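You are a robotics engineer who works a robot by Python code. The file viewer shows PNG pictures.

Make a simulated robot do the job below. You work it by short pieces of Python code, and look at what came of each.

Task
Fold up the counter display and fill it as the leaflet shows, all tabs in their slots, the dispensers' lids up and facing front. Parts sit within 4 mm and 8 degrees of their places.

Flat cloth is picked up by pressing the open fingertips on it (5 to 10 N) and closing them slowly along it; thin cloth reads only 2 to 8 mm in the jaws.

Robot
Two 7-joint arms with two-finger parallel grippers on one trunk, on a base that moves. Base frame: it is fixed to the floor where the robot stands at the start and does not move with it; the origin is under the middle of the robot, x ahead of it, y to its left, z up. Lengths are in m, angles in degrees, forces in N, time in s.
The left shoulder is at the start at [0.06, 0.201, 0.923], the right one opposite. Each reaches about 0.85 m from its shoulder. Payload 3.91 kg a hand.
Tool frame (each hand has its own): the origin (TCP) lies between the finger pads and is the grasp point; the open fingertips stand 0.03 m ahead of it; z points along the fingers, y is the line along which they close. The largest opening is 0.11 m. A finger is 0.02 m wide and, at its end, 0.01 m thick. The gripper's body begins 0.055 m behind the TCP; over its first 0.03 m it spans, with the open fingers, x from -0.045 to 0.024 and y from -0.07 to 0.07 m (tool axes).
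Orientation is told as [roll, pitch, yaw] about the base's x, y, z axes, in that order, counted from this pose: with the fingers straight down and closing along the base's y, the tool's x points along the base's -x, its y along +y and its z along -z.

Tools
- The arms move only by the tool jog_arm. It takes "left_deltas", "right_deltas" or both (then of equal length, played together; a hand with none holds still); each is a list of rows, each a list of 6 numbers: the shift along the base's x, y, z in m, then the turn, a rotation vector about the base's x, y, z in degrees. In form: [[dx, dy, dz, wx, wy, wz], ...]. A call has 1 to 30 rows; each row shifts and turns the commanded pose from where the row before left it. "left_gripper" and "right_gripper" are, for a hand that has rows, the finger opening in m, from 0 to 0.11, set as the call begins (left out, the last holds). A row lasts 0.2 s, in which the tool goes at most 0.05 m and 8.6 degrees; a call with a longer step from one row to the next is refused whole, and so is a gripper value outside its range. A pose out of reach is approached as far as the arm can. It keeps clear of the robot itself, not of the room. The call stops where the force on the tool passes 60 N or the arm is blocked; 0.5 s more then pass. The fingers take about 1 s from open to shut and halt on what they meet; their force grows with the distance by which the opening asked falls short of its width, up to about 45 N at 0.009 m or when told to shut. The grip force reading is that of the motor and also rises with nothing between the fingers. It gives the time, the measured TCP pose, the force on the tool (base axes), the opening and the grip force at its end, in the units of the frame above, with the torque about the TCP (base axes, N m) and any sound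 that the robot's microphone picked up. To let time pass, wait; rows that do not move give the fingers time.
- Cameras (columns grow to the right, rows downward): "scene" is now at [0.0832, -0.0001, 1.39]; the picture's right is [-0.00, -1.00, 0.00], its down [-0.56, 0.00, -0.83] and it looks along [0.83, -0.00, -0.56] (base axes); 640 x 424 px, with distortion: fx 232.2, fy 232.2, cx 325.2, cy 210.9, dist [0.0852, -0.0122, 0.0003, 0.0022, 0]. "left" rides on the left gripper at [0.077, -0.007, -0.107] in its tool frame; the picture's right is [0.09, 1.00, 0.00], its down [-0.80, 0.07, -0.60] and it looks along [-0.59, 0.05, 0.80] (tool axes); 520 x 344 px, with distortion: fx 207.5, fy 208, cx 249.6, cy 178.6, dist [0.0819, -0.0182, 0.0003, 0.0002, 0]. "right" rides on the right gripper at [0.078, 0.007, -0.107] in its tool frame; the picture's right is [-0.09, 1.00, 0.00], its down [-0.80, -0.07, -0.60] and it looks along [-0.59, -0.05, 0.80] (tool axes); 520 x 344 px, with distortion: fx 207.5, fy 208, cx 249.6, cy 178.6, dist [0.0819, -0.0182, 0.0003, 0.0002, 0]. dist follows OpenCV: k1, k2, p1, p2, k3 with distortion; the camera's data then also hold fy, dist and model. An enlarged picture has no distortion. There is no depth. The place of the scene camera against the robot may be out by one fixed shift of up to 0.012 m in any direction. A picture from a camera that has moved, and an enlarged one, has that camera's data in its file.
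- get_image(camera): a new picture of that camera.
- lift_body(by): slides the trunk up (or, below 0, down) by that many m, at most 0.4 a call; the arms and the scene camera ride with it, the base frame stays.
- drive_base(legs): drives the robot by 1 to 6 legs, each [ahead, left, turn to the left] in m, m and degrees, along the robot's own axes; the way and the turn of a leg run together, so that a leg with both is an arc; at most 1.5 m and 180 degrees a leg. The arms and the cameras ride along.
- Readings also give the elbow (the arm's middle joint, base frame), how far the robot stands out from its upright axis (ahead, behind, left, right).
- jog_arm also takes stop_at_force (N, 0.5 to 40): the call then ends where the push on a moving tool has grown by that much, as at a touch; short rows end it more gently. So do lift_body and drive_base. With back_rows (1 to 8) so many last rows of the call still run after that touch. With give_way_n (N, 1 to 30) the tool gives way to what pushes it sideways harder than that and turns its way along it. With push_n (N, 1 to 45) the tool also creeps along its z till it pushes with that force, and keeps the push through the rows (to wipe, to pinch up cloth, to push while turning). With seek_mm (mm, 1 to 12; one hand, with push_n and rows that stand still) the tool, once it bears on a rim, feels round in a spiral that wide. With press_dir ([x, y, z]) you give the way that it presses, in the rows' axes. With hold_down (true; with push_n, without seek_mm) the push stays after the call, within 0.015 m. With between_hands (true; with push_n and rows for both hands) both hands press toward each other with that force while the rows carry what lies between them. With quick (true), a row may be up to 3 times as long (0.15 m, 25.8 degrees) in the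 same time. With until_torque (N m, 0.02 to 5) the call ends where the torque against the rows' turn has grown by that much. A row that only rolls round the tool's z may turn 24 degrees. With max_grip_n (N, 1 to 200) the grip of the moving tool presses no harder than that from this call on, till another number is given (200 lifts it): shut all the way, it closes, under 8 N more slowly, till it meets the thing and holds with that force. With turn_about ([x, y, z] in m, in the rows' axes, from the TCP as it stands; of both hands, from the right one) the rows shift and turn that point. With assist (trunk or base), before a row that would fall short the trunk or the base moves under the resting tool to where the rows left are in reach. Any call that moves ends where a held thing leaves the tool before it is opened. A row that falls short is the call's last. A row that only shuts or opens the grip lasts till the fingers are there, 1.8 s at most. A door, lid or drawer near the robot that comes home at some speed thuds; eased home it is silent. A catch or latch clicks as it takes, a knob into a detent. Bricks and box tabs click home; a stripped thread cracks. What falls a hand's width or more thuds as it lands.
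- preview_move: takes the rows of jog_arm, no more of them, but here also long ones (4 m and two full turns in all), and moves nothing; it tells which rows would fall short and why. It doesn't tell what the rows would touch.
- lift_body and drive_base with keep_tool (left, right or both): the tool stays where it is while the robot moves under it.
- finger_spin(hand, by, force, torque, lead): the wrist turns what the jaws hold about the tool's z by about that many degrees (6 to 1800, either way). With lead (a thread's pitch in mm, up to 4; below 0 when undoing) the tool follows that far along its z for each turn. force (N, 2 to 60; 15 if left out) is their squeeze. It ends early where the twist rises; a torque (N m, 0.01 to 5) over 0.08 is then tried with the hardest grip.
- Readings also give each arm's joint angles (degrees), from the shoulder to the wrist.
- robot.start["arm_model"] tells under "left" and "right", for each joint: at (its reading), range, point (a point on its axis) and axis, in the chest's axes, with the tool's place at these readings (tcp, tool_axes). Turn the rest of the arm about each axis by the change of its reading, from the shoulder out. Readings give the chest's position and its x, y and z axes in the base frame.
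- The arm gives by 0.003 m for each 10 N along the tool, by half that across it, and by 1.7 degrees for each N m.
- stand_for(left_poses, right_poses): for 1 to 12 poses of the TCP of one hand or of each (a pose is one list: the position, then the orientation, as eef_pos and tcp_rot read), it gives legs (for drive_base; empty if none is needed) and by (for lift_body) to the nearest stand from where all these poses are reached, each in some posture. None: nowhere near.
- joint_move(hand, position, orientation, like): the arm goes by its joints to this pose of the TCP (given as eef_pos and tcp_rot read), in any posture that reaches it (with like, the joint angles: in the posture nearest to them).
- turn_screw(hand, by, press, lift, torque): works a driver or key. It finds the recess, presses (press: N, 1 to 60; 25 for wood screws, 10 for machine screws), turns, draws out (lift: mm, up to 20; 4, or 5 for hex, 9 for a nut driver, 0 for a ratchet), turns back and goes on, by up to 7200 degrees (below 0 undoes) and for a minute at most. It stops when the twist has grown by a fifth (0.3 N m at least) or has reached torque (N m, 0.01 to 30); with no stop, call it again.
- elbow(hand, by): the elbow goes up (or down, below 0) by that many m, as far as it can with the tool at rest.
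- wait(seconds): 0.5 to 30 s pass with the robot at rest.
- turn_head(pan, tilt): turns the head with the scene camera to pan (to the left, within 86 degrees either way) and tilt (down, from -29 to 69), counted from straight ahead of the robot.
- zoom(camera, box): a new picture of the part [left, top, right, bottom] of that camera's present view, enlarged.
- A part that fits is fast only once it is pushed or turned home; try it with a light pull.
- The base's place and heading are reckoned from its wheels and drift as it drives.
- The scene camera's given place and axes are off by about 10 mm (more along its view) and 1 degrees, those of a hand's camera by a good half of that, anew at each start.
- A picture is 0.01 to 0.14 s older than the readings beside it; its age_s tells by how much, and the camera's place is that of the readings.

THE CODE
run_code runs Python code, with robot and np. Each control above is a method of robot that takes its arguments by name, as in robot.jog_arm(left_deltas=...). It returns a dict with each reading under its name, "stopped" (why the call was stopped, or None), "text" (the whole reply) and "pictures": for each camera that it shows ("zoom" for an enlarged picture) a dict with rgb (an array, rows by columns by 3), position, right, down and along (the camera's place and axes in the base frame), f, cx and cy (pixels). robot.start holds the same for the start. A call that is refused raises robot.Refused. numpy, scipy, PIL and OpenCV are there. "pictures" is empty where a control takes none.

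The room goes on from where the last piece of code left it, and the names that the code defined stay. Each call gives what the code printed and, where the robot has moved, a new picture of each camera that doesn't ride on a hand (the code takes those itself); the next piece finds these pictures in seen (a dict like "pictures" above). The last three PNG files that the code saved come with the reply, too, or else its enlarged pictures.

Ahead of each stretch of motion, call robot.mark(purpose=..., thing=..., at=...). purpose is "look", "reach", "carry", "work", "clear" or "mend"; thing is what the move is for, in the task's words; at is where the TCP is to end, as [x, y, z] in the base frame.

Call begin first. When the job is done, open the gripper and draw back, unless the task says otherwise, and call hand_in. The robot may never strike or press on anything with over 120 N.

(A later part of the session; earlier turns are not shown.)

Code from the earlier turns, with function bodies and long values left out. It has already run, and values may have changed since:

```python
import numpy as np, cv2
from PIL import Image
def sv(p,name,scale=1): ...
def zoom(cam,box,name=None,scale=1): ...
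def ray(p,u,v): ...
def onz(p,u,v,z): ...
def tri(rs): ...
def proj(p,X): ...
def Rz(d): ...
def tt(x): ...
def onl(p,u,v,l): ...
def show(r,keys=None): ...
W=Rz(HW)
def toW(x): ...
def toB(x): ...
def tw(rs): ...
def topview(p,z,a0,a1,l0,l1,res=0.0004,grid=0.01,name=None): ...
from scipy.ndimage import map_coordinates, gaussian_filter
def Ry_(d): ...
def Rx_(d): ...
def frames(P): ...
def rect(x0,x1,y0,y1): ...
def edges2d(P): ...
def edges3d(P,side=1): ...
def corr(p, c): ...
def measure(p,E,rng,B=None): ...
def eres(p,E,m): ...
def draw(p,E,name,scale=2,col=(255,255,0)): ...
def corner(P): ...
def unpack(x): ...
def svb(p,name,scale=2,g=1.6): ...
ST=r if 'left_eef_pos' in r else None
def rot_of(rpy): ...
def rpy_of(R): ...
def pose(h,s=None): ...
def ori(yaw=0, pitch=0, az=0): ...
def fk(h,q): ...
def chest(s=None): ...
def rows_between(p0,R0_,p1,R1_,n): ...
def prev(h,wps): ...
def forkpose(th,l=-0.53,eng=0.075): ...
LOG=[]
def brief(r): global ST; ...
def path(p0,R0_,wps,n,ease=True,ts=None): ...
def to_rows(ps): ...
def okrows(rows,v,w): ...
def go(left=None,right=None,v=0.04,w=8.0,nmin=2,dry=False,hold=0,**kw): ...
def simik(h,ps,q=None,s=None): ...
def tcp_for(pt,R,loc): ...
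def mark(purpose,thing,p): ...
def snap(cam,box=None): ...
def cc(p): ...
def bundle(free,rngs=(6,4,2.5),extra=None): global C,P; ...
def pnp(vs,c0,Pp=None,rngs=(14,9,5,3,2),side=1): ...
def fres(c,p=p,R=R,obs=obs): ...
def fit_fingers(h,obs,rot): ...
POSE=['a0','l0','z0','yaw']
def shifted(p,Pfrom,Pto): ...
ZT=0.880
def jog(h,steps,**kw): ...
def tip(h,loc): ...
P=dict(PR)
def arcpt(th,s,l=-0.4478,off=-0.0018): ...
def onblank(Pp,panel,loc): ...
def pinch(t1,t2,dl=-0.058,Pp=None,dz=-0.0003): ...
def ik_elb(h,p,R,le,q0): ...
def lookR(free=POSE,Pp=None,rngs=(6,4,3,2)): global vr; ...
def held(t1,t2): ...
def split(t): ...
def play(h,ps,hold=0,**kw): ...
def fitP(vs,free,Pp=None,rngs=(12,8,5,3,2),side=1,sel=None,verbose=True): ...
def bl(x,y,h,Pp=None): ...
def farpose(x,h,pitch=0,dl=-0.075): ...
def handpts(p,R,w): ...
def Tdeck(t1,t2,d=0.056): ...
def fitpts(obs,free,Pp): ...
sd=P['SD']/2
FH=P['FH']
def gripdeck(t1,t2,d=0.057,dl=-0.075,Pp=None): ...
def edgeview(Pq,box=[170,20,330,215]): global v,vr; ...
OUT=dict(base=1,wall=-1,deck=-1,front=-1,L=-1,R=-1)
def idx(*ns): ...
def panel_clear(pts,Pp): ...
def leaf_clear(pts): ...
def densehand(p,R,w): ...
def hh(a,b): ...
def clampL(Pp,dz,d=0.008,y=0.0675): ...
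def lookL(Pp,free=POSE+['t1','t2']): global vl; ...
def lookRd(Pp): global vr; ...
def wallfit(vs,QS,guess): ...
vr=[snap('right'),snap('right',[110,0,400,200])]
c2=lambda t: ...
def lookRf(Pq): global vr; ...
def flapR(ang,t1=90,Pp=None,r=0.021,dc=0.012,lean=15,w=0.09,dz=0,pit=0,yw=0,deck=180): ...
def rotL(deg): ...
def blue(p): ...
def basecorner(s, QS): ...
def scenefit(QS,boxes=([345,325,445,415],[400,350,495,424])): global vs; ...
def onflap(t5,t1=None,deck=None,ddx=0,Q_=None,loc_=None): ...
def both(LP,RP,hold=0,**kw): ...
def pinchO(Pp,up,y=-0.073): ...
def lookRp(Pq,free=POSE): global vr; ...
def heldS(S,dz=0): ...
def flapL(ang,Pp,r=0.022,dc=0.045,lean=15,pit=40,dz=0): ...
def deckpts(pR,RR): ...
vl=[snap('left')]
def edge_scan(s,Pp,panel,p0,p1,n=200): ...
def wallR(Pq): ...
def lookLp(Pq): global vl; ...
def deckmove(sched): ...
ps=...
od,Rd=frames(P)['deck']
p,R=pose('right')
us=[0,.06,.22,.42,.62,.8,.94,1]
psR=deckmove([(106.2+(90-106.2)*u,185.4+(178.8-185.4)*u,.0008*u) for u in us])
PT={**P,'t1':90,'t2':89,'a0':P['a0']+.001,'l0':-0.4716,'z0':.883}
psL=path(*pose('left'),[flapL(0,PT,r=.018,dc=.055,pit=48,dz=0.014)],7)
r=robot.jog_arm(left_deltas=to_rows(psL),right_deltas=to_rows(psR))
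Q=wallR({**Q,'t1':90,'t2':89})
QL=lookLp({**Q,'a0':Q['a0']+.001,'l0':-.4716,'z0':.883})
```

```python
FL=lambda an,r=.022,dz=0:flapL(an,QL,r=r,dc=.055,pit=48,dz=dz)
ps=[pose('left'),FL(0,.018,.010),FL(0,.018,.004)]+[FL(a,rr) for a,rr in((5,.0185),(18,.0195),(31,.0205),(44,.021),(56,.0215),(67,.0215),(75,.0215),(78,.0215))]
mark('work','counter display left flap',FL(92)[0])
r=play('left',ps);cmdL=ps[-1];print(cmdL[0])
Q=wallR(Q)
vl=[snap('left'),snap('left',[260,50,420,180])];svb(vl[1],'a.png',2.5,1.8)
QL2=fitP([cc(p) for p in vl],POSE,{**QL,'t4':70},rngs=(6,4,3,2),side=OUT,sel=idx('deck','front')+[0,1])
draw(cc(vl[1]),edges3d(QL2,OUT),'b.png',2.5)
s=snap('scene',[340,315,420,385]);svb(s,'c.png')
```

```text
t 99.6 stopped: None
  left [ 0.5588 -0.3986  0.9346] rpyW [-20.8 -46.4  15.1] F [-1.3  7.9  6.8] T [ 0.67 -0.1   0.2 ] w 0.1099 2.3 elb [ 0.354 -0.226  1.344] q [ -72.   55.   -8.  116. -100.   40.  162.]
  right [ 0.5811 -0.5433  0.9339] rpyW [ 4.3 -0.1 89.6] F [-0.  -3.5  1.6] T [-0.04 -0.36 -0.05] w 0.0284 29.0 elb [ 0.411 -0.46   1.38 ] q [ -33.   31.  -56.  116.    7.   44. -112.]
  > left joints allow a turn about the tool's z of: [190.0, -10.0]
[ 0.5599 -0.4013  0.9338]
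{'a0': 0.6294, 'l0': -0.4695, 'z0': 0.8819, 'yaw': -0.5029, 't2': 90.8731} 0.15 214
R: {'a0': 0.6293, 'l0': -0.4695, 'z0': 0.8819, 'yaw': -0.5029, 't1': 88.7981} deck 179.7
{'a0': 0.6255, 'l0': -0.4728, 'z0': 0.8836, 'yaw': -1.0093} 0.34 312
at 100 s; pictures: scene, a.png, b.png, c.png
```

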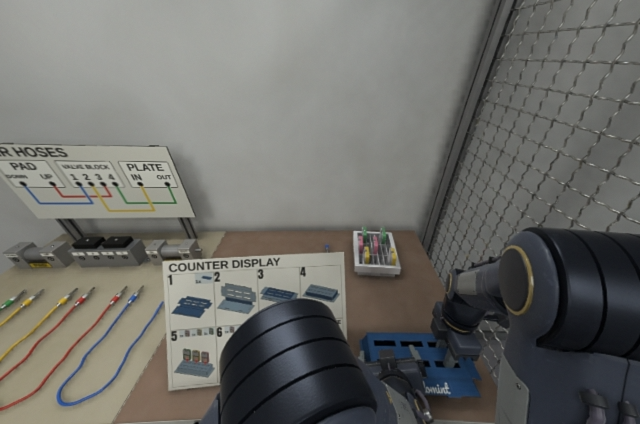

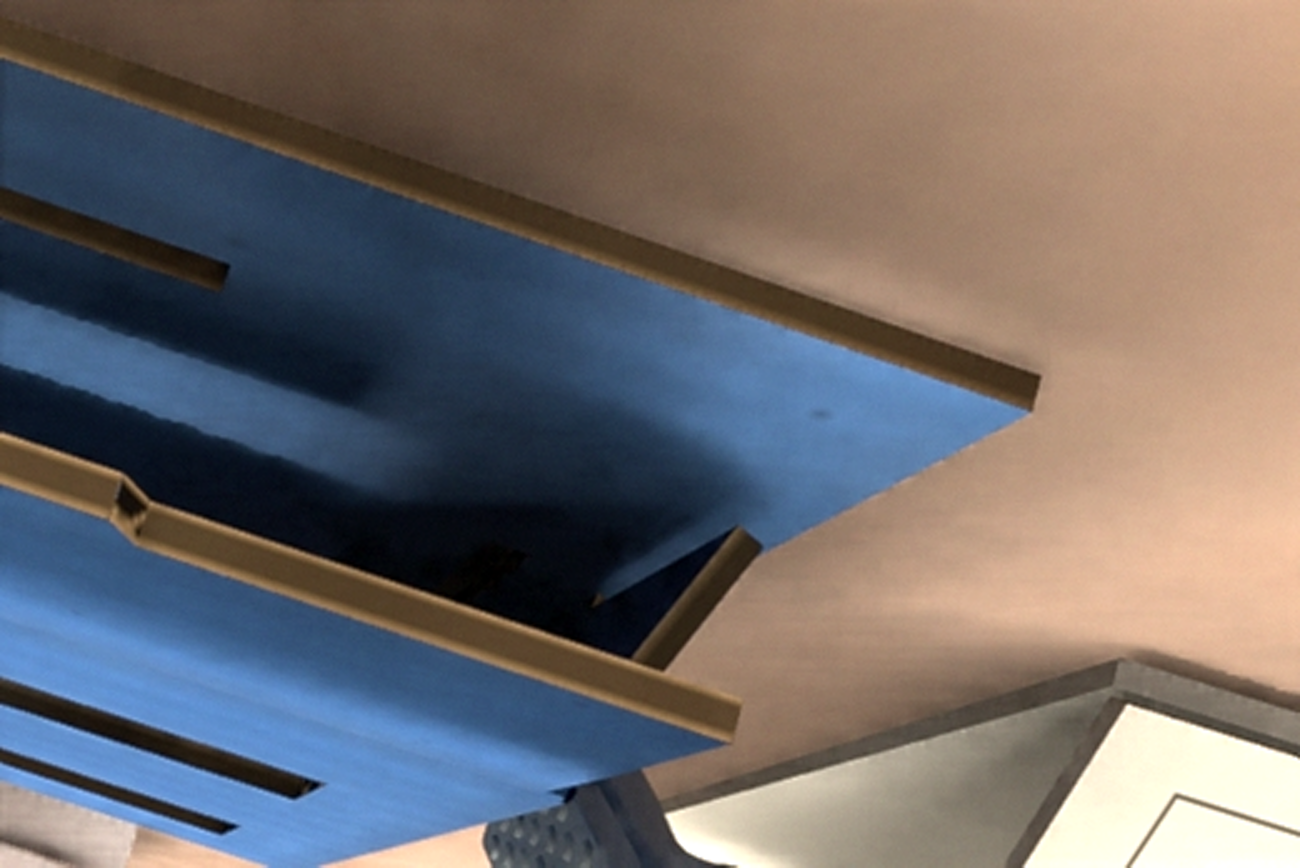

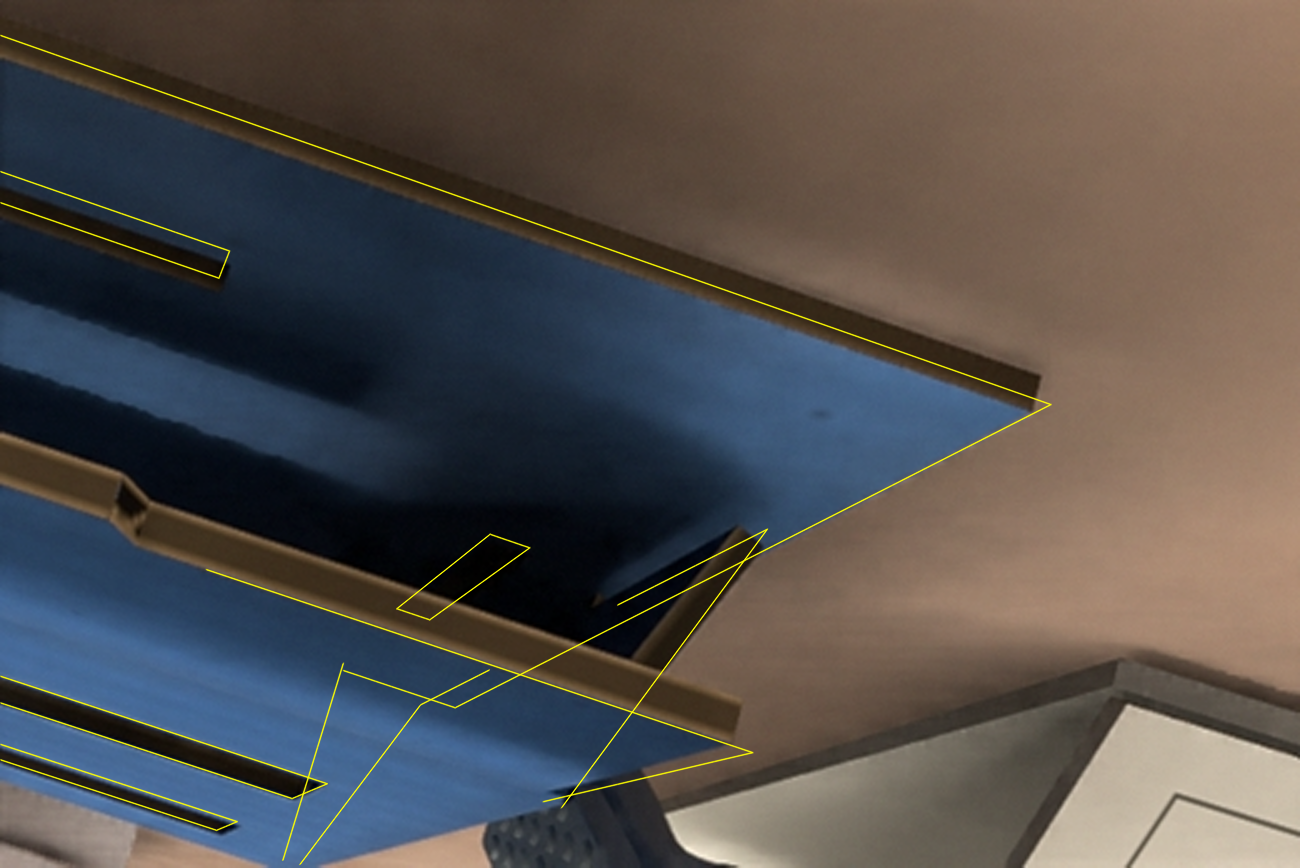

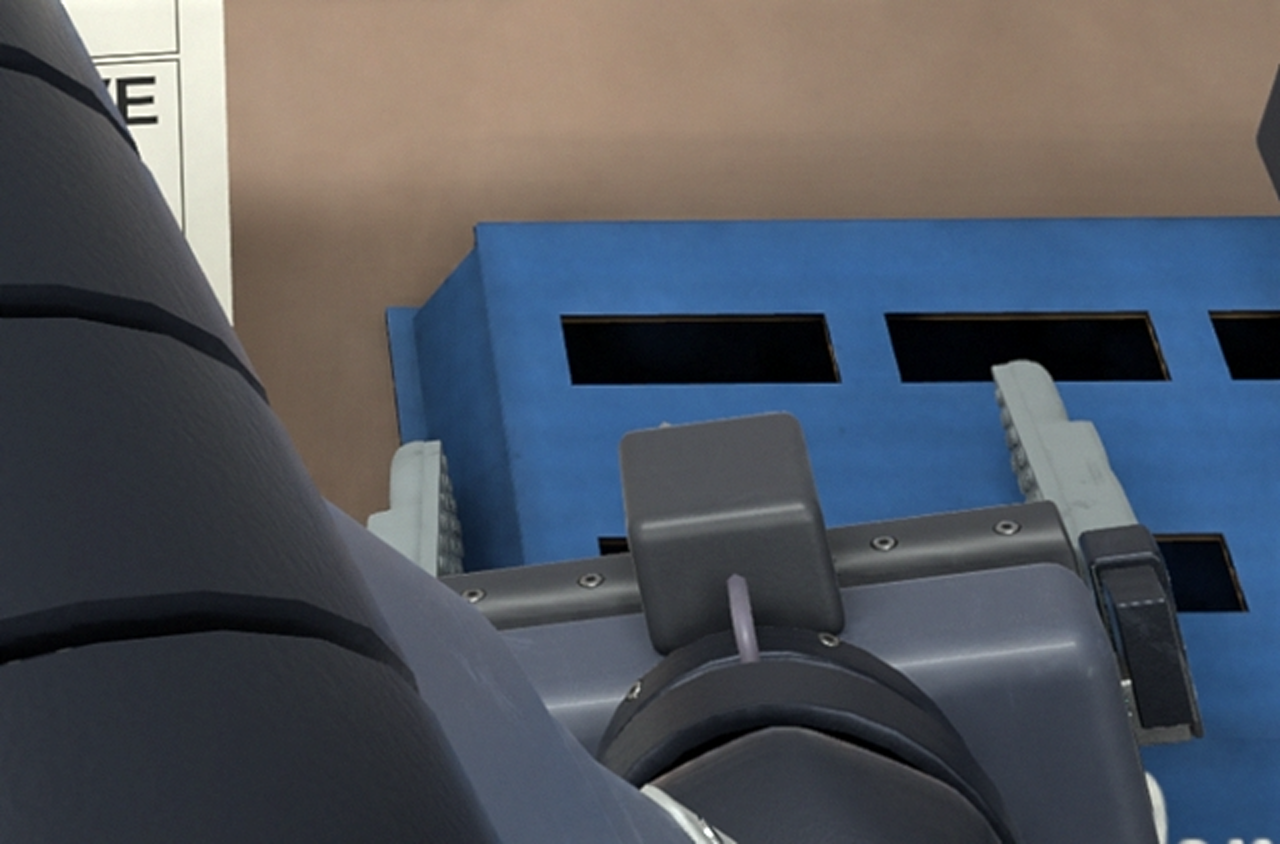

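```python
def svg(p,name,scale=2.5,gam=0.5,flip=True):
    im=(255*(p['rgb']/255.)**gam).astype(np.uint8);im=cv2.resize(im,None,fx=scale,fy=scale,interpolation=cv2.INTER_CUBIC)
    Image.fromarray(im[::-1,::-1] if flip else im).save(name)
t1v=snap('left',[305,115,375,165]);svg(t1v,'a.png')
g=vl[1]
QB=fitP([cc(p) for p in vl],['a0','l0','yaw'],{**QL2,'a0':QL2['a0']+.002},rngs=(4,3,2),side=OUT,sel=[0,1])
fitpts([(g,2.5,'L',[sd,FH,-.0015],(763,546)),(g,2.5,'L',[sd,FH,.0015],(738,525))],['t4','t2'],QB);
```

```text
{'a0': 0.6285, 'l0': -0.4715, 'yaw': -0.2959} 0.18 51
{'t4': np.float64(68.611), 't2': np.float64(89.6727)} [ 1.   0.6 -1.  -0.6]
at 100 s; pictures: a.png
```

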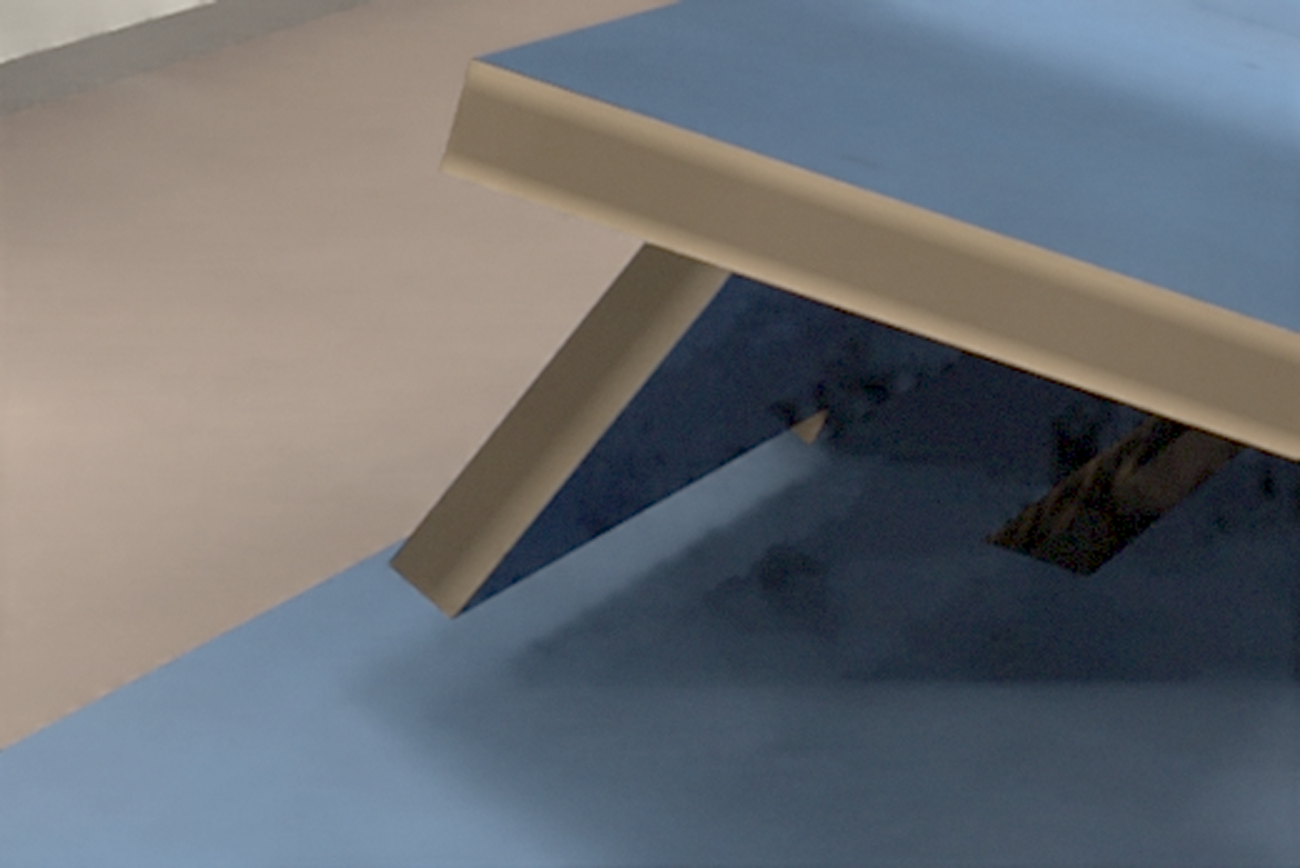

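```python
r=jog('left',[[0,-.002,.0004],[0,-.002,.0004]])
Q=wallR(Q)
vl=[snap('left'),snap('left',[260,50,420,180])];t1v=snap('left',[305,115,375,165]);svg(t1v,'a.png')
```

```text
t 100.3 stopped: None
  left [ 0.5599 -0.3985  0.9339] rpyW [-20.3 -46.4  15. ] F [-0.3  9.8  5.7] T [ 0.64 -0.07  0.17] w 0.11 2.8 elb [ 0.351 -0.23   1.343] q [-72.  55.  -8. 116. -99.  40. 161.]
  right [ 0.5807 -0.5459  0.9358] rpyW [ 4.4 -0.1 89.6] F [ 1.4 -6.7  2.9] T [ 0.04 -0.24 -0.06] w 0.0284 28.6 elb [ 0.412 -0.46   1.38 ] q [ -33.   31.  -56.  115.    7.   44. -112.]
  > left joints allow a turn about the tool's z of: [220.0, -10.0]
{'a0': 0.6285, 'l0': -0.4711, 'z0': 0.8828, 'yaw': -0.5069, 't2': 90.7385} 0.15 215
R: {'a0': 0.6283, 'l0': -0.4711, 'z0': 0.8828, 'yaw': -0.5069, 't1': 88.469} deck 179.5
at 100 s; pictures: scene, a.png
```

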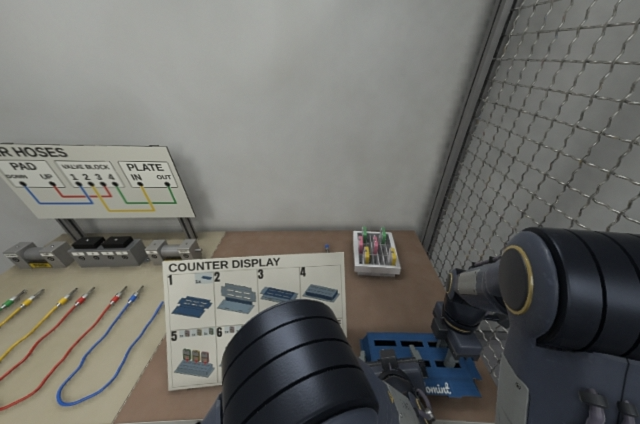

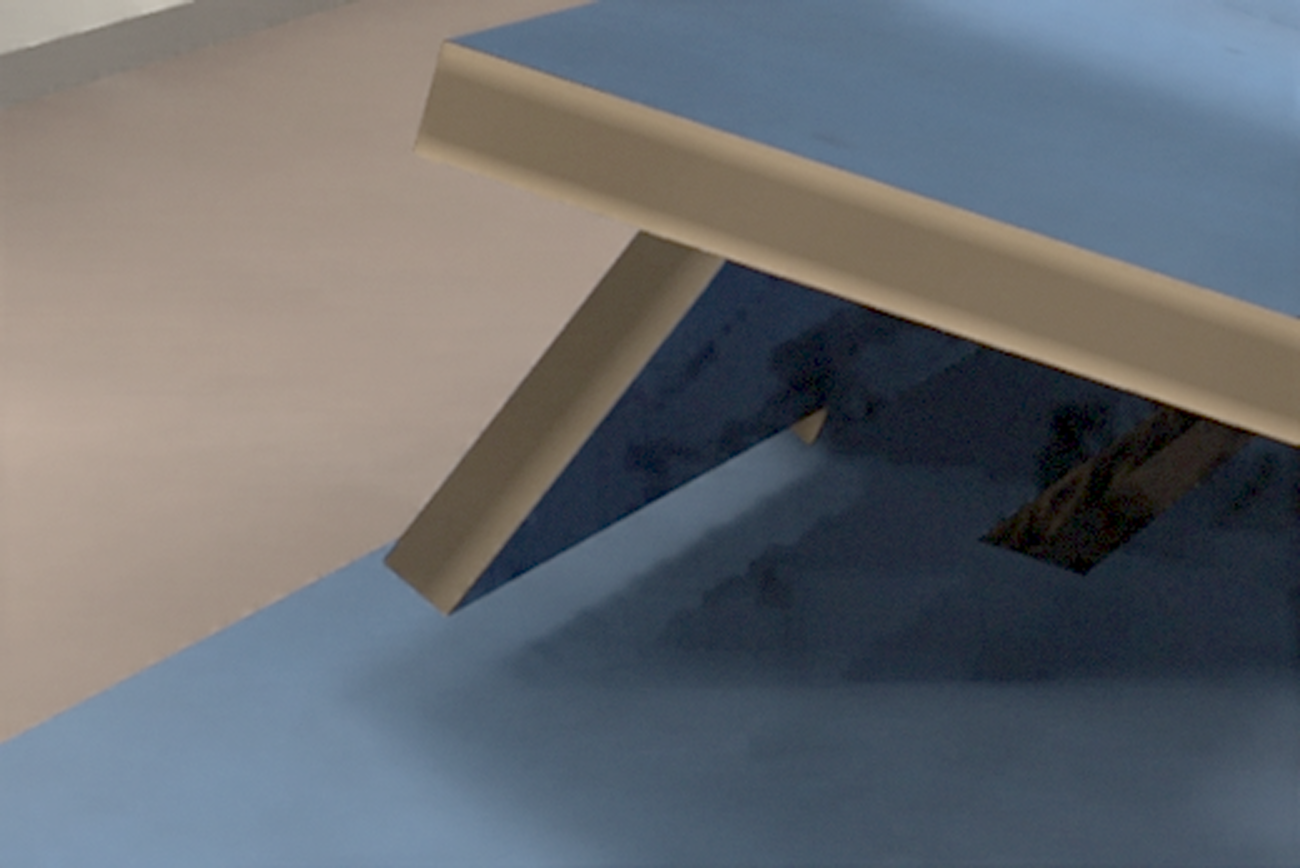

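```python
PT={**QL,'a0':0.6285,'l0':-0.4715,'yaw':-0.5,'t1':89,'t2':83}
for pit,lean in((48,15),(48,26),(48,37),(40,37),(32,37),(25,37)):
    a=flapL(88+lean,PT,r=.0225,dc=.06,pit=pit,lean=lean);A_=densehand(*a,.11);o=simik('left',path(*pose('left'),[a],12))[-1]
    b=flapL(80,PT,r=.0225,dc=.06,pit=pit,lean=lean)
    print(pit,lean,leaf_clear(A_),leaf_clear(densehand(*b,.11)),hh(A_,densehand(*pose('right'),.03)),round(A_[:,2].min()-ZT,4),o[0].round(),o[1].round(3),round(o[3],4))
```

```text
48 15 0.0395 0.0308 0.035 0.0164 [-73.  55.  -7. 115. -98.  40. 161.] [ 0.349 -0.231  1.345] 0.0
48 26 0.0377 0.0251 0.032 0.0157 [ -51.   54.   15.  120. -116.   55.  172.] [ 0.437 -0.18   1.334] 0.0021
48 37 0.0357 0.0197 0.035 0.016 [ -26.   63.   41.  125. -133.   74.  172.] [ 0.538 -0.117  1.264] 0.0003
40 37 0.0318 0.0169 0.035 0.016 [ -26.   54.   35.  125. -130.   56.  172.] [ 0.513 -0.096  1.3  ] 0.0003
32 37 0.025 0.0137 0.035 0.0161 [ -29.   48.   27.  124. -129.   38.  172.] [ 0.484 -0.086  1.33 ] 0.0001
25 37 0.0195 0.0104 0.035 0.0161 [ -33.   44.   17.  121. -128.   22.  172.] [ 0.462 -0.085  1.347] 0.0
at 100 s; pictures: none, as the robot has not moved
```

```python
s=snap('scene');sv(s,'a.png',2)
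l=snap('left');svb(l,'b.png',2.2,1.3)
r=snap('right');svb(r,'c.png',2.2,1.3)
brief(ST)
```

```text
t 100.3 stopped: None
  left [ 0.5599 -0.3985  0.9339] rpyW [-20.3 -46.4  15. ] F [-0.3  9.8  5.7] T [ 0.64 -0.07  0.17] w 0.11 2.8 elb [ 0.351 -0.23   1.343] q [-72.  55.  -8. 116. -99.  40. 161.]
  right [ 0.5807 -0.5459  0.9358] rpyW [ 4.4 -0.1 89.6] F [ 1.4 -6.7  2.9] T [ 0.04 -0.24 -0.06] w 0.0284 28.6 elb [ 0.412 -0.46   1.38 ] q [ -33.   31.  -56.  115.    7.   44. -112.]
  > left joints allow a turn about the tool's z of: [220.0, -10.0]
at 100 s; pictures: a.png, b.png, c.png
```

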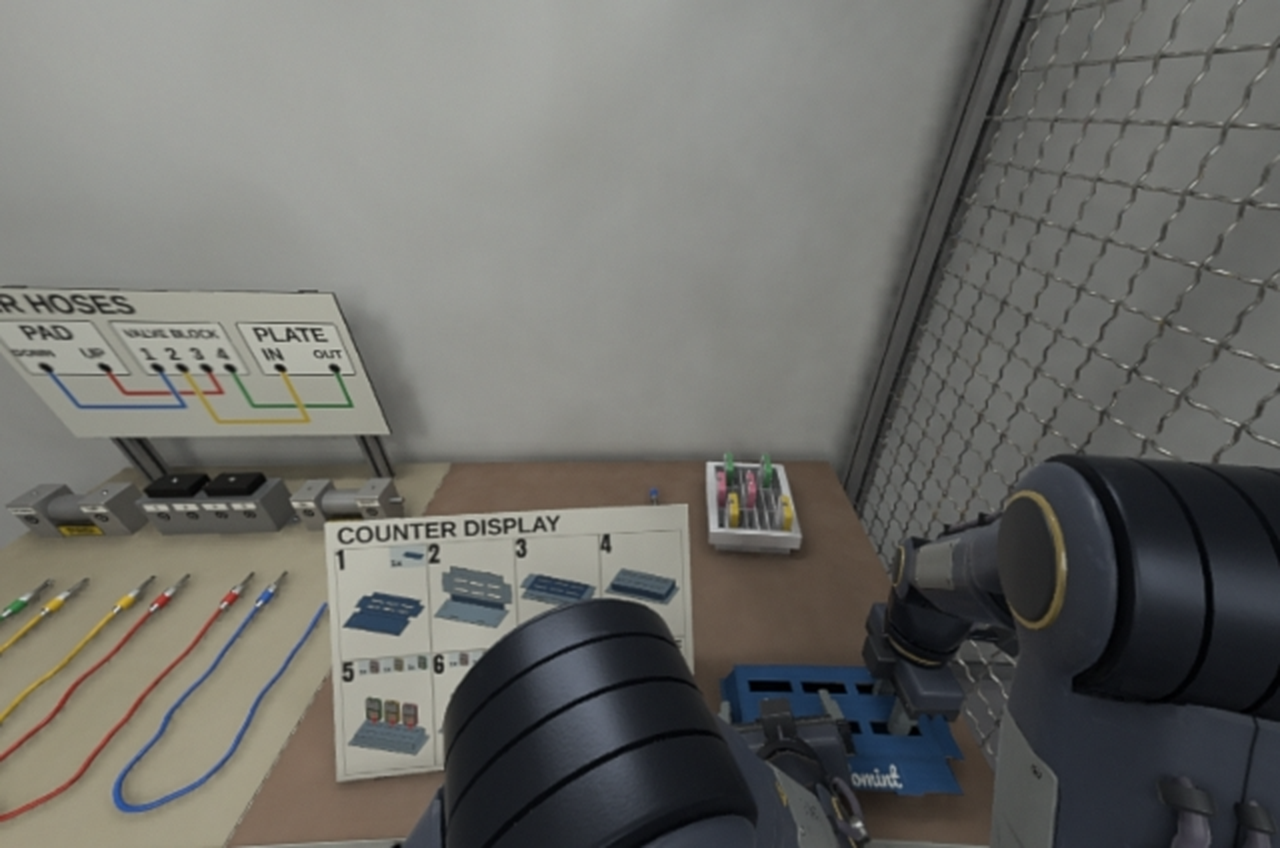

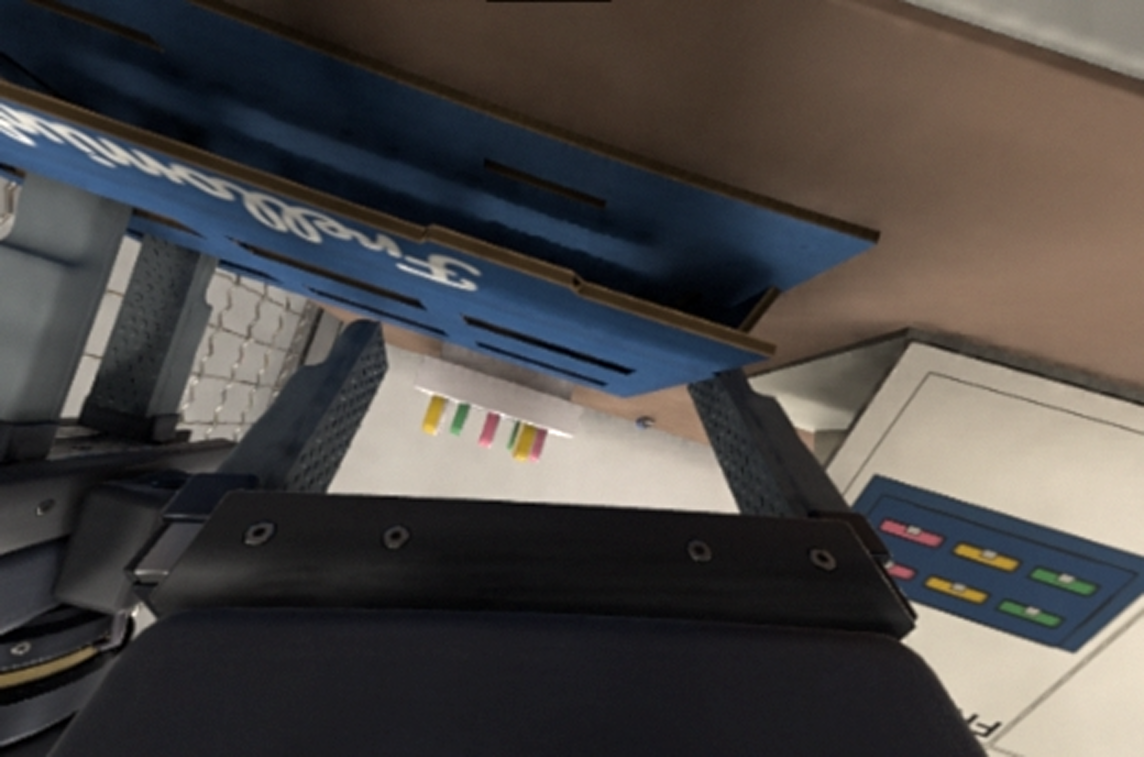

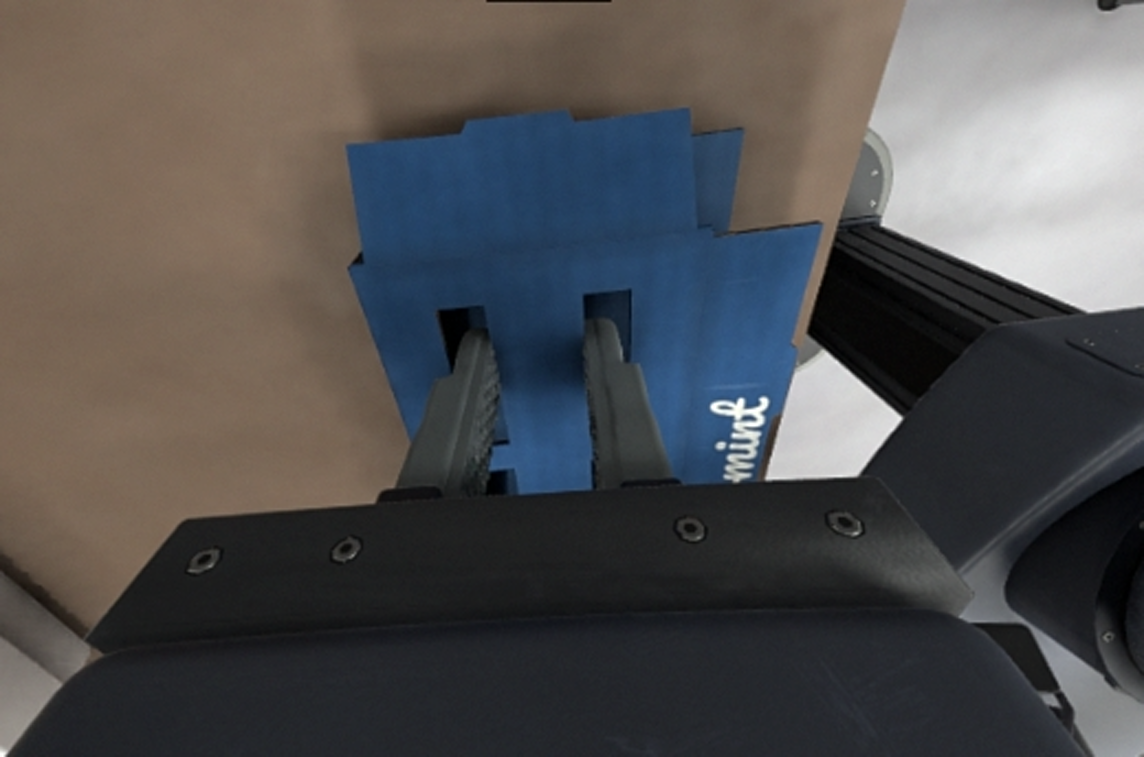

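```python
for i,r in enumerate(LOG):
    if i<len(LOG)-26: continue
    s=''
    for h in('left','right'):
        p,R=pose(h,r)
        s+=f" | {h[0]} {p.round(4)} {rpy_of(R).round(0)} F{toW(r[h+'_force']).round(1)} T{toW(r[h+'_wrist_torque']).round(2)} w{r[h+'_gripper_width']}"
    print(i,r['time_s'],s)
print(ST['text'])
```

```text
21 52.9  | l [ 0.5725 -0.3781  0.9106] [ -0. -46. -30.] F[ 0.4 -0.3 15.6] T[-0.1  -0.2   0.03] w0.0494 | r [ 0.6134 -0.5312  0.9944] [-17.  -0.  88.] F[-1.5  1.   1.1] T[ 0.    0.1  -0.14] w0.0025
22 55.6  | l [ 0.5723 -0.3779  0.9106] [ -0. -46. -30.] F[-0.5  0.3 15.3] T[-0.09 -0.2   0.03] w0.0494 | r [ 0.6027 -0.5314  0.9578] [-51.   0.  89.] F[ 0.6 -2.2  5. ] T[ 0.15 -0.16  0.23] w0.0024
23 57.1  | l [ 0.5724 -0.3781  0.9106] [ -0. -46. -30.] F[ 0.3  0.1 14. ] T[-0.12 -0.22 -0.02] w0.0494 | r [ 0.5971 -0.5305  0.9757] [-42.   0.  88.] F[ 0.8 -1.   3.1] T[ 0.09 -0.14  0.04] w0.0024
24 60.1  | l [ 0.5726 -0.3779  0.9106] [ -0. -46. -30.] F[ 0.2  0.3 16. ] T[-0.07 -0.18  0.01] w0.0494 | r [ 0.5618 -0.5307  0.9818] [-0. -0. 88.] F[ 0.5 -0.3  0.7] T[-0.   -0.02  0.02] w0.11
25 61.8  | l [ 0.4694 -0.37    0.9294] [ -3. -29. -24.] F[ 0.3 -0.1 -0.7] T[-0.03  0.02  0.01] w0.0494 | r [ 0.5627 -0.5307  0.9839] [-0. -0. 88.] F[ 0.1  0.5 -0.1] T[-0.   -0.02 -0.03] w0.11
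26 65.2  | l [ 0.5843 -0.3921  1.0056] [-1. -2. -6.] F[-0.8  0.1  0. ] T[ 0.02 -0.03  0.01] w0.0595 | r [ 0.5238 -0.5262  0.9423] [-0.  0. 87.] F[-0.1  0.1  4.6] T[ 0.04 -0.24 -0.01] w0.11
27 66.8  | l [ 0.6348 -0.3965  0.9446] [  0.  -0. -13.] F[ 0.1 -0.3 -0.5] T[-0.02  0.01  0.  ] w0.0595 | r [ 0.5242 -0.5265  0.9424] [-0.  0. 87.] F[-0.4  1.4  4.1] T[ 0.04 -0.21  0.09] w0.11
28 68.0  | l [ 0.6334 -0.4049  0.937 ] [ -0.  -0. -13.] F[2.4 0.2 7.7] T[-0.06 -0.07 -0.03] w0.0596 | r [ 0.5243 -0.5258  0.9415] [ 0.  0. 87.] F[ 0.1  0.3 -0.1] T[ 0.01  0.   -0.01] w0.11
29 71.9  | l [ 0.6134 -0.4011  0.9435] [ -0.  -0. -13.] F[1.6 1.4 9.2] T[-0.11 -0.05  0.07] w0.0596 | r [ 0.5605 -0.5554  0.9706] [ 15.  -0. -13.] F[ 0.5 -0.9  0.1] T[ 0.   -0.01  0.03] w0.0901
30 72.9  | l [ 0.6067 -0.3992  0.9436] [  0.  -1. -13.] F[ 1.   2.4 10.8] T[-0.04 -0.05  0.05] w0.0596 | r [ 0.5607 -0.5553  0.9708] [ 15.  -0. -13.] F[-0.1  1.   0.4] T[-0.01 -0.04 -0.04] w0.0901
31 75.3  | l [ 0.6159 -0.4005  0.9439] [  0.  -0. -13.] F[3.1 1.6 7.9] T[-0.07 -0.08  0.05] w0.0596 | r [ 0.5767 -0.5489  0.9364] [ 14.   0. -13.] F[ 0.1 -3.7  7.1] T[-0.38  0.01  0.04] w0.09
32 76.3  | l [ 0.6159 -0.4001  0.9438] [  0.  -0. -13.] F[ 3.2  6.7 10.8] T[-0.09 -0.04  0.05] w0.0586 | r [ 0.5756 -0.5469  0.9354] [ 13.  -0. -13.] F[  0.3 -12.9  10.6] T[-0.9   0.15  0.09] w0.0911
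33 77.8  | l [ 0.6183 -0.4011  0.9426] [ -0.   6. -13.] F[2.4 1.  6.1] T[ 0.04 -0.06  0.07] w0.0596 | r [ 0.5794 -0.5564  0.939 ] [ 16.   6. -11.] F[ 0.8 -1.3  0.9] T[-0.12  0.01 -0.01] w0.0902
34 78.9  | l [ 0.6165 -0.4003  0.9424] [  0.   6. -13.] F[0.7 2.1 4.1] T[0.02 0.06 0.  ] w0.0595 | r [ 0.5774 -0.549   0.9341] [ 16.   6. -11.] F[ 0.2 -3.4  1.7] T[-0.16  0.03 -0.02] w0.0903
35 81.4  | l [ 0.6021 -0.4088  0.9435] [ -0.   6. -13.] F[1.5 1.5 7.2] T[-0.04 -0.02 -0.02] w0.0595 | r [ 0.5612 -0.5555  0.94  ] [ 16.   6. -12.] F[0.1 0.1 1.2] T[-0.05 -0.02  0.06] w0.0902
36 82.7  | l [ 0.5945 -0.406   0.9428] [ -0.   6. -13.] F[ 3.1 -0.3  6.3] T[-0.04 -0.02  0.02] w0.0595 | r [ 0.5547 -0.5538  0.9421] [ 16.   6. -12.] F[-0.3  0.3  0.2] T[-0.05  0.02  0.  ] w0.0902
37 86.2  | l [ 0.5941 -0.4075  0.9425] [ -0.   6. -13.] F[ 1.5 -0.9  6. ] T[ 0.02 -0.06  0.04] w0.0595 | r [ 0.5293 -0.5241  0.9538] [ 5.  0. 78.] F[0.4 0.1 0.4] T[ 0.    0.   -0.03] w0.0338
38 87.5  | l [ 0.594  -0.4076  0.9425] [ -0.   6. -13.] F[1.5 0.8 6. ] T[ 0.01 -0.04  0.05] w0.0595 | r [ 0.5254 -0.5231  0.9368] [ 5.  0. 78.] F[ 0.2  0.3 -1.1] T[-0.   -0.02  0.01] w0.0338
39 88.7  | l [ 0.5939 -0.4076  0.9424] [ -0.   6. -13.] F[ 1.6 -0.   4.7] T[ 0.02 -0.02 -0.01] w0.0595 | r [ 0.5252 -0.5229  0.9373] [ 5. -0. 78.] F[-0.4 -1.  -0.2] T[-0.03  0.02 -0.02] w0.0284
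40 92.4  | l [ 0.5433 -0.3927  0.981 ] [-19. -38.  12.] F[ 0.4 -0.5  0.4] T[-0.03  0.01 -0.03] w0.1095 | r [ 0.5905 -0.5424  0.9375] [-2. -0. 90.] F[ 0.1 -0.3  0.2] T[-0.05  0.07  0.01] w0.0284
41 93.9  | l [ 0.5432 -0.3926  0.9811] [-19. -38.  12.] F[-0.3  0.2  0.2] T[ 0.   -0.01  0.04] w0.1095 | r [ 0.5829 -0.5437  0.9315] [-3. -0. 90.] F[ 2.4 -1.2  8.2] T[-0.01 -0.37 -0.04] w0.0284
42 95.6  | l [ 0.5432 -0.3909  0.9793] [-19. -38.  12.] F[ 0.2  0.8 -0.2] T[-0.03 -0.02 -0.01] w0.1095 | r [ 0.5694 -0.542   0.9292] [-2. -0. 90.] F[ 0.2 -0.5  4.4] T[ 0.07 -0.2   0.02] w0.0284
43 97.3  | l [ 0.5623 -0.3901  0.9715] [-22. -46.  15.] F[-0.5  0.7 -0.2] T[-0.01 -0.01  0.01] w0.1095 | r [ 0.5809 -0.5418  0.9362] [ 4. -0. 90.] F[ 0.9 -0.5  5.9] T[-0.06 -0.26  0.02] w0.0284
44 99.6  | l [ 0.5588 -0.3986  0.9346] [-21. -46.  15.] F[-1.3  7.9  6.8] T[ 0.67 -0.1   0.2 ] w0.1099 | r [ 0.5811 -0.5433  0.9339] [ 4. -0. 90.] F[-0.  -3.5  1.6] T[-0.04 -0.36 -0.05] w0.0284
45 100.3  | l [ 0.5599 -0.3985  0.9339] [-20. -46.  15.] F[-0.3  9.8  5.7] T[ 0.64 -0.07  0.17] w0.11 | r [ 0.5807 -0.5459  0.9358] [ 4. -0. 90.] F[ 1.4 -6.7  2.9] T[ 0.04 -0.24 -0.06] w0.0284
46 100.3  | l [ 0.5599 -0.3985  0.9339] [-20. -46.  15.] F[-0.3  9.8  5.7] T[ 0.64 -0.07  0.17] w0.11 | r [ 0.5807 -0.5459  0.9358] [ 4. -0. 90.] F[ 1.4 -6.7  2.9] T[ 0.04 -0.24 -0.06] w0.0284
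time_s: 100.3
left_eef_pos: [0.6852, -0.0532, 0.9339]
left_tcp_rot: [-20.3, -46.4, 46.0]
left_force: [-5.3, 8.3, 5.7]
left_wrist_torque: [0.59, 0.27, 0.17]
left_gripper_width: 0.11
left_gripper_force: 2.8
left_joint angles: [-72.0, 55.4, -8.0, 115.6, -98.8, 40.1, 161.0]
left_elbow: [0.4198, -0.0162, 1.3427]
right_eef_pos: [0.7789, -0.1688, 0.9358]
right_tcp_rot: [4.4, -0.1, 120.6]
right_force: [4.6, -5.0, 2.9]
right_wrist_torque: [0.16, -0.18, -0.06]
right_gripper_width: 0.0284
right_gripper_force: 28.6
right_joint angles: [-33.0, 30.6, -55.9, 115.4, 6.7, 44.2, -111.9]
right_elbow: [0.59, -0.1824, 1.3797]
left joints allow a turn about the tool's z of: [220.0, -10.0]
trunk travel left (down, up): [-0.517, 0.073]
robot x, y, heading: [0.3056, -0.1054, 31.2]
stands out: [0.445, 0.287, 0.292, 0.399]
chest position: [0.3063, -0.1065, 1.0732]
chest axes: [[0.8582, 0.5134, -0.001], [-0.5134, 0.8582, 0.0006], [0.0012, 0.0, 1.0]]
head pan, tilt: [-0.2, 33.7]
at 100 s; pictures: none, as the robot has not moved
```

```python
Q=wallR(Q);P={**Q,'t4':44}
pR,RR=pose('right');o,Rd=frames(P)['deck'];G=(Rd.T@(pR-o),Rd.T@RR);print(G[0])
pL,RL=pose('left')
Rjaw=Ry_(-35)@ori(-90)
print(rpy_of(Rjaw),Rjaw.round(2), ori(-90,35).round(2), ori(0,35).round(2))
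wR=deckmove([(P['t1'],P['t1']+P['t2'],0),(97,180,.0003),(108,180,.0006),(119,180,.0008)])
for w in wR: print(w[0].round(4),rpy_of(w[1]).round(1))
wL=[(pL+[0,.014,.010],RL),(pL+[-.004,.018,.035],RL),(pL+[-.03,.022,.055],Rx_(-6)@ori(-20,40))]
n=12
psL=path(pL,RL,wL,n,ts=[0,.2,.5,1]);psR=path(pR,RR,wR,n,ts=[0,.2,.45,.72,1])
for (a,Ra),(b,Rb) in zip(psL,psR):
    A=densehand(a,Ra,.11);print(a.round(3),'hh',hh(A,densehand(b,Rb,.0284)),'leaf',leaf_clear(A),'deck',hh(A,deckpts(b,Rb)))
print(robot.preview_move(left_deltas=to_rows(psL),right_deltas=to_rows(psR))['text'])
```

```text
{'a0': 0.6284, 'l0': -0.4711, 'z0': 0.8828, 'yaw': -0.5078, 't2': 91.0727} 0.15 216
R: {'a0': 0.6285, 'l0': -0.4711, 'z0': 0.8828, 'yaw': -0.5078, 't1': 88.6839} deck 179.5
[ 0.048  -0.0751 -0.0224]
[-35.   0. -90.] [[-0.    0.82 -0.57]
 [ 1.    0.    0.  ]
 [ 0.   -0.57 -0.82]] [[-0.    0.82  0.57]
 [ 1.    0.    0.  ]
 [-0.    0.57 -0.82]] [[-0.82  0.    0.57]
 [ 0.    1.    0.  ]
 [-0.57  0.   -0.82]]
[ 0.5807 -0.5459  0.9358] [ 4.4 -0.1 89.6]
[ 0.5759 -0.5458  0.9349] [ 3.9 -0.1 89.6]
[ 0.57   -0.5458  0.9333] [ 3.9 -0.1 89.6]
[ 0.5644 -0.5457  0.9306] [ 3.9 -0.1 89.6]
[ 0.56  -0.399  0.934] hh 0.043 leaf 0.0258 deck 0.001
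[ 0.56  -0.397  0.935] hh 0.044 leaf 0.0242 deck 0.002
[ 0.56  -0.392  0.937] hh 0.048 leaf 0.0196 deck 0.002
[ 0.56  -0.386  0.942] hh 0.053 leaf 0.0139 deck 0.002
[ 0.56  -0.383  0.95 ] hh 0.053 leaf 0.0121 deck 0.003
[ 0.558 -0.382  0.96 ] hh 0.051 leaf 0.0119 deck 0.006
[ 0.556 -0.381  0.969] hh 0.05 leaf 0.0134 deck 0.015
[ 0.553 -0.379  0.975] hh 0.05 leaf 0.016 deck 0.027
[ 0.548 -0.378  0.98 ] hh 0.05 leaf 0.0168 deck 0.037
[ 0.542 -0.378  0.985] hh 0.05 leaf 0.0187 deck 0.046
[ 0.535 -0.377  0.988] hh 0.053 leaf 0.0223 deck 0.045
[ 0.531 -0.377  0.989] hh 0.055 leaf 0.0251 deck 0.044
[ 0.53  -0.377  0.989] hh 0.056 leaf 0.0261 deck 0.044
every row is in reach
at 100 s; pictures: scene, 339_zoom.png, 340_zoom.png, 341_zoom.png
```

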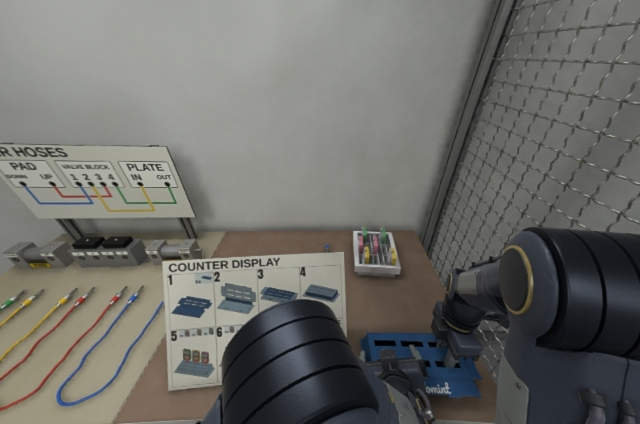

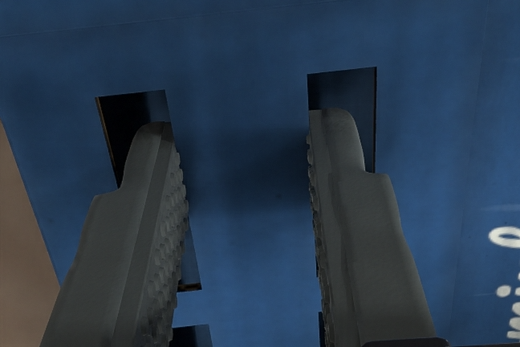

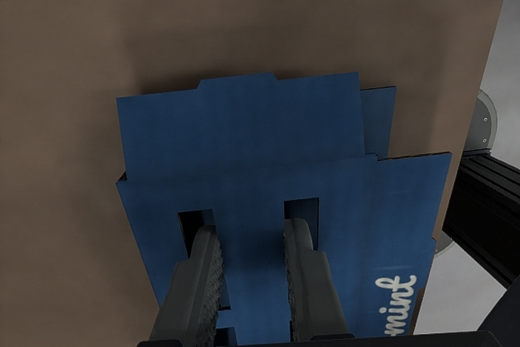

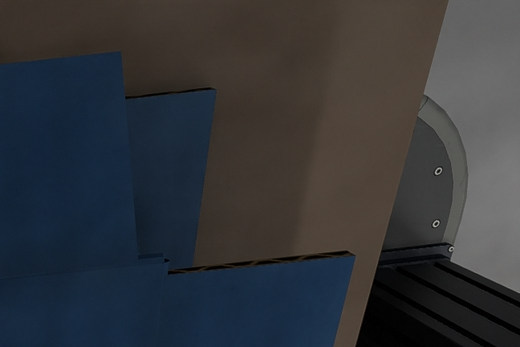

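```python
def duo(psL,psR,hold=0,**kw):
    a={}
    n=max(len(p) for p in (psL,psR) if p is not None)-1
    for h,ps in(('left',psL),('right',psR)):
        if ps is not None:
            rw=to_rows(ps);a[h+'_deltas']=rw+[[0.]*6]*(n-len(rw)+hold)
    r=robot.jog_arm(**a,**kw);brief(r);return r
psR=[(pR,RR)]*4+path(pR,RR,wR[1:],8)
mark('work','back wall of the counter display',wR[-1][0])
r=duo(psL,psR)
Q2=wallR({**P,'t1':118,'t2':62})
svb(vr[0],'a.png',2,1.3)
l=snap('left');draw(cc(l),edges3d(Q2,OUT),'b.png',2.2)
```

```text
t 103.1 stopped: None
  left [ 0.5293 -0.3835  0.9894] rpyW [  7.  -39.2 -20.6] F [0.1 1.1 0.4] T [0.02 0.02 0.01] w 0.1095 0.0 elb [ 0.354 -0.161  1.38 ] q [-68.  42.  -1. 115. -72.  42. 106.]
  right [ 0.5644 -0.5426  0.9305] rpyW [ 3.9 -0.2 89.6] F [-0.2 -0.7  6.9] T [-0.02 -0.32 -0.05] w 0.0284 28.8 elb [ 0.405 -0.466  1.384] q [ -34.   29.  -57.  119.    6.   42. -112.]
  > left joints allow a turn about the tool's z of: [280.0, -80.0]
  > right joints allow a turn about the tool's z of: [90.0, -90.0]
{'a0': 0.6288, 'l0': -0.47, 'z0': 0.8828, 'yaw': -0.5742, 't2': 62.6546} 0.15 216
R: {'a0': 0.6277, 'l0': -0.4699, 'z0': 0.8822, 'yaw': -0.5742, 't1': 115.8015} deck 180.7
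at 103 s; pictures: scene, a.png, b.png
```

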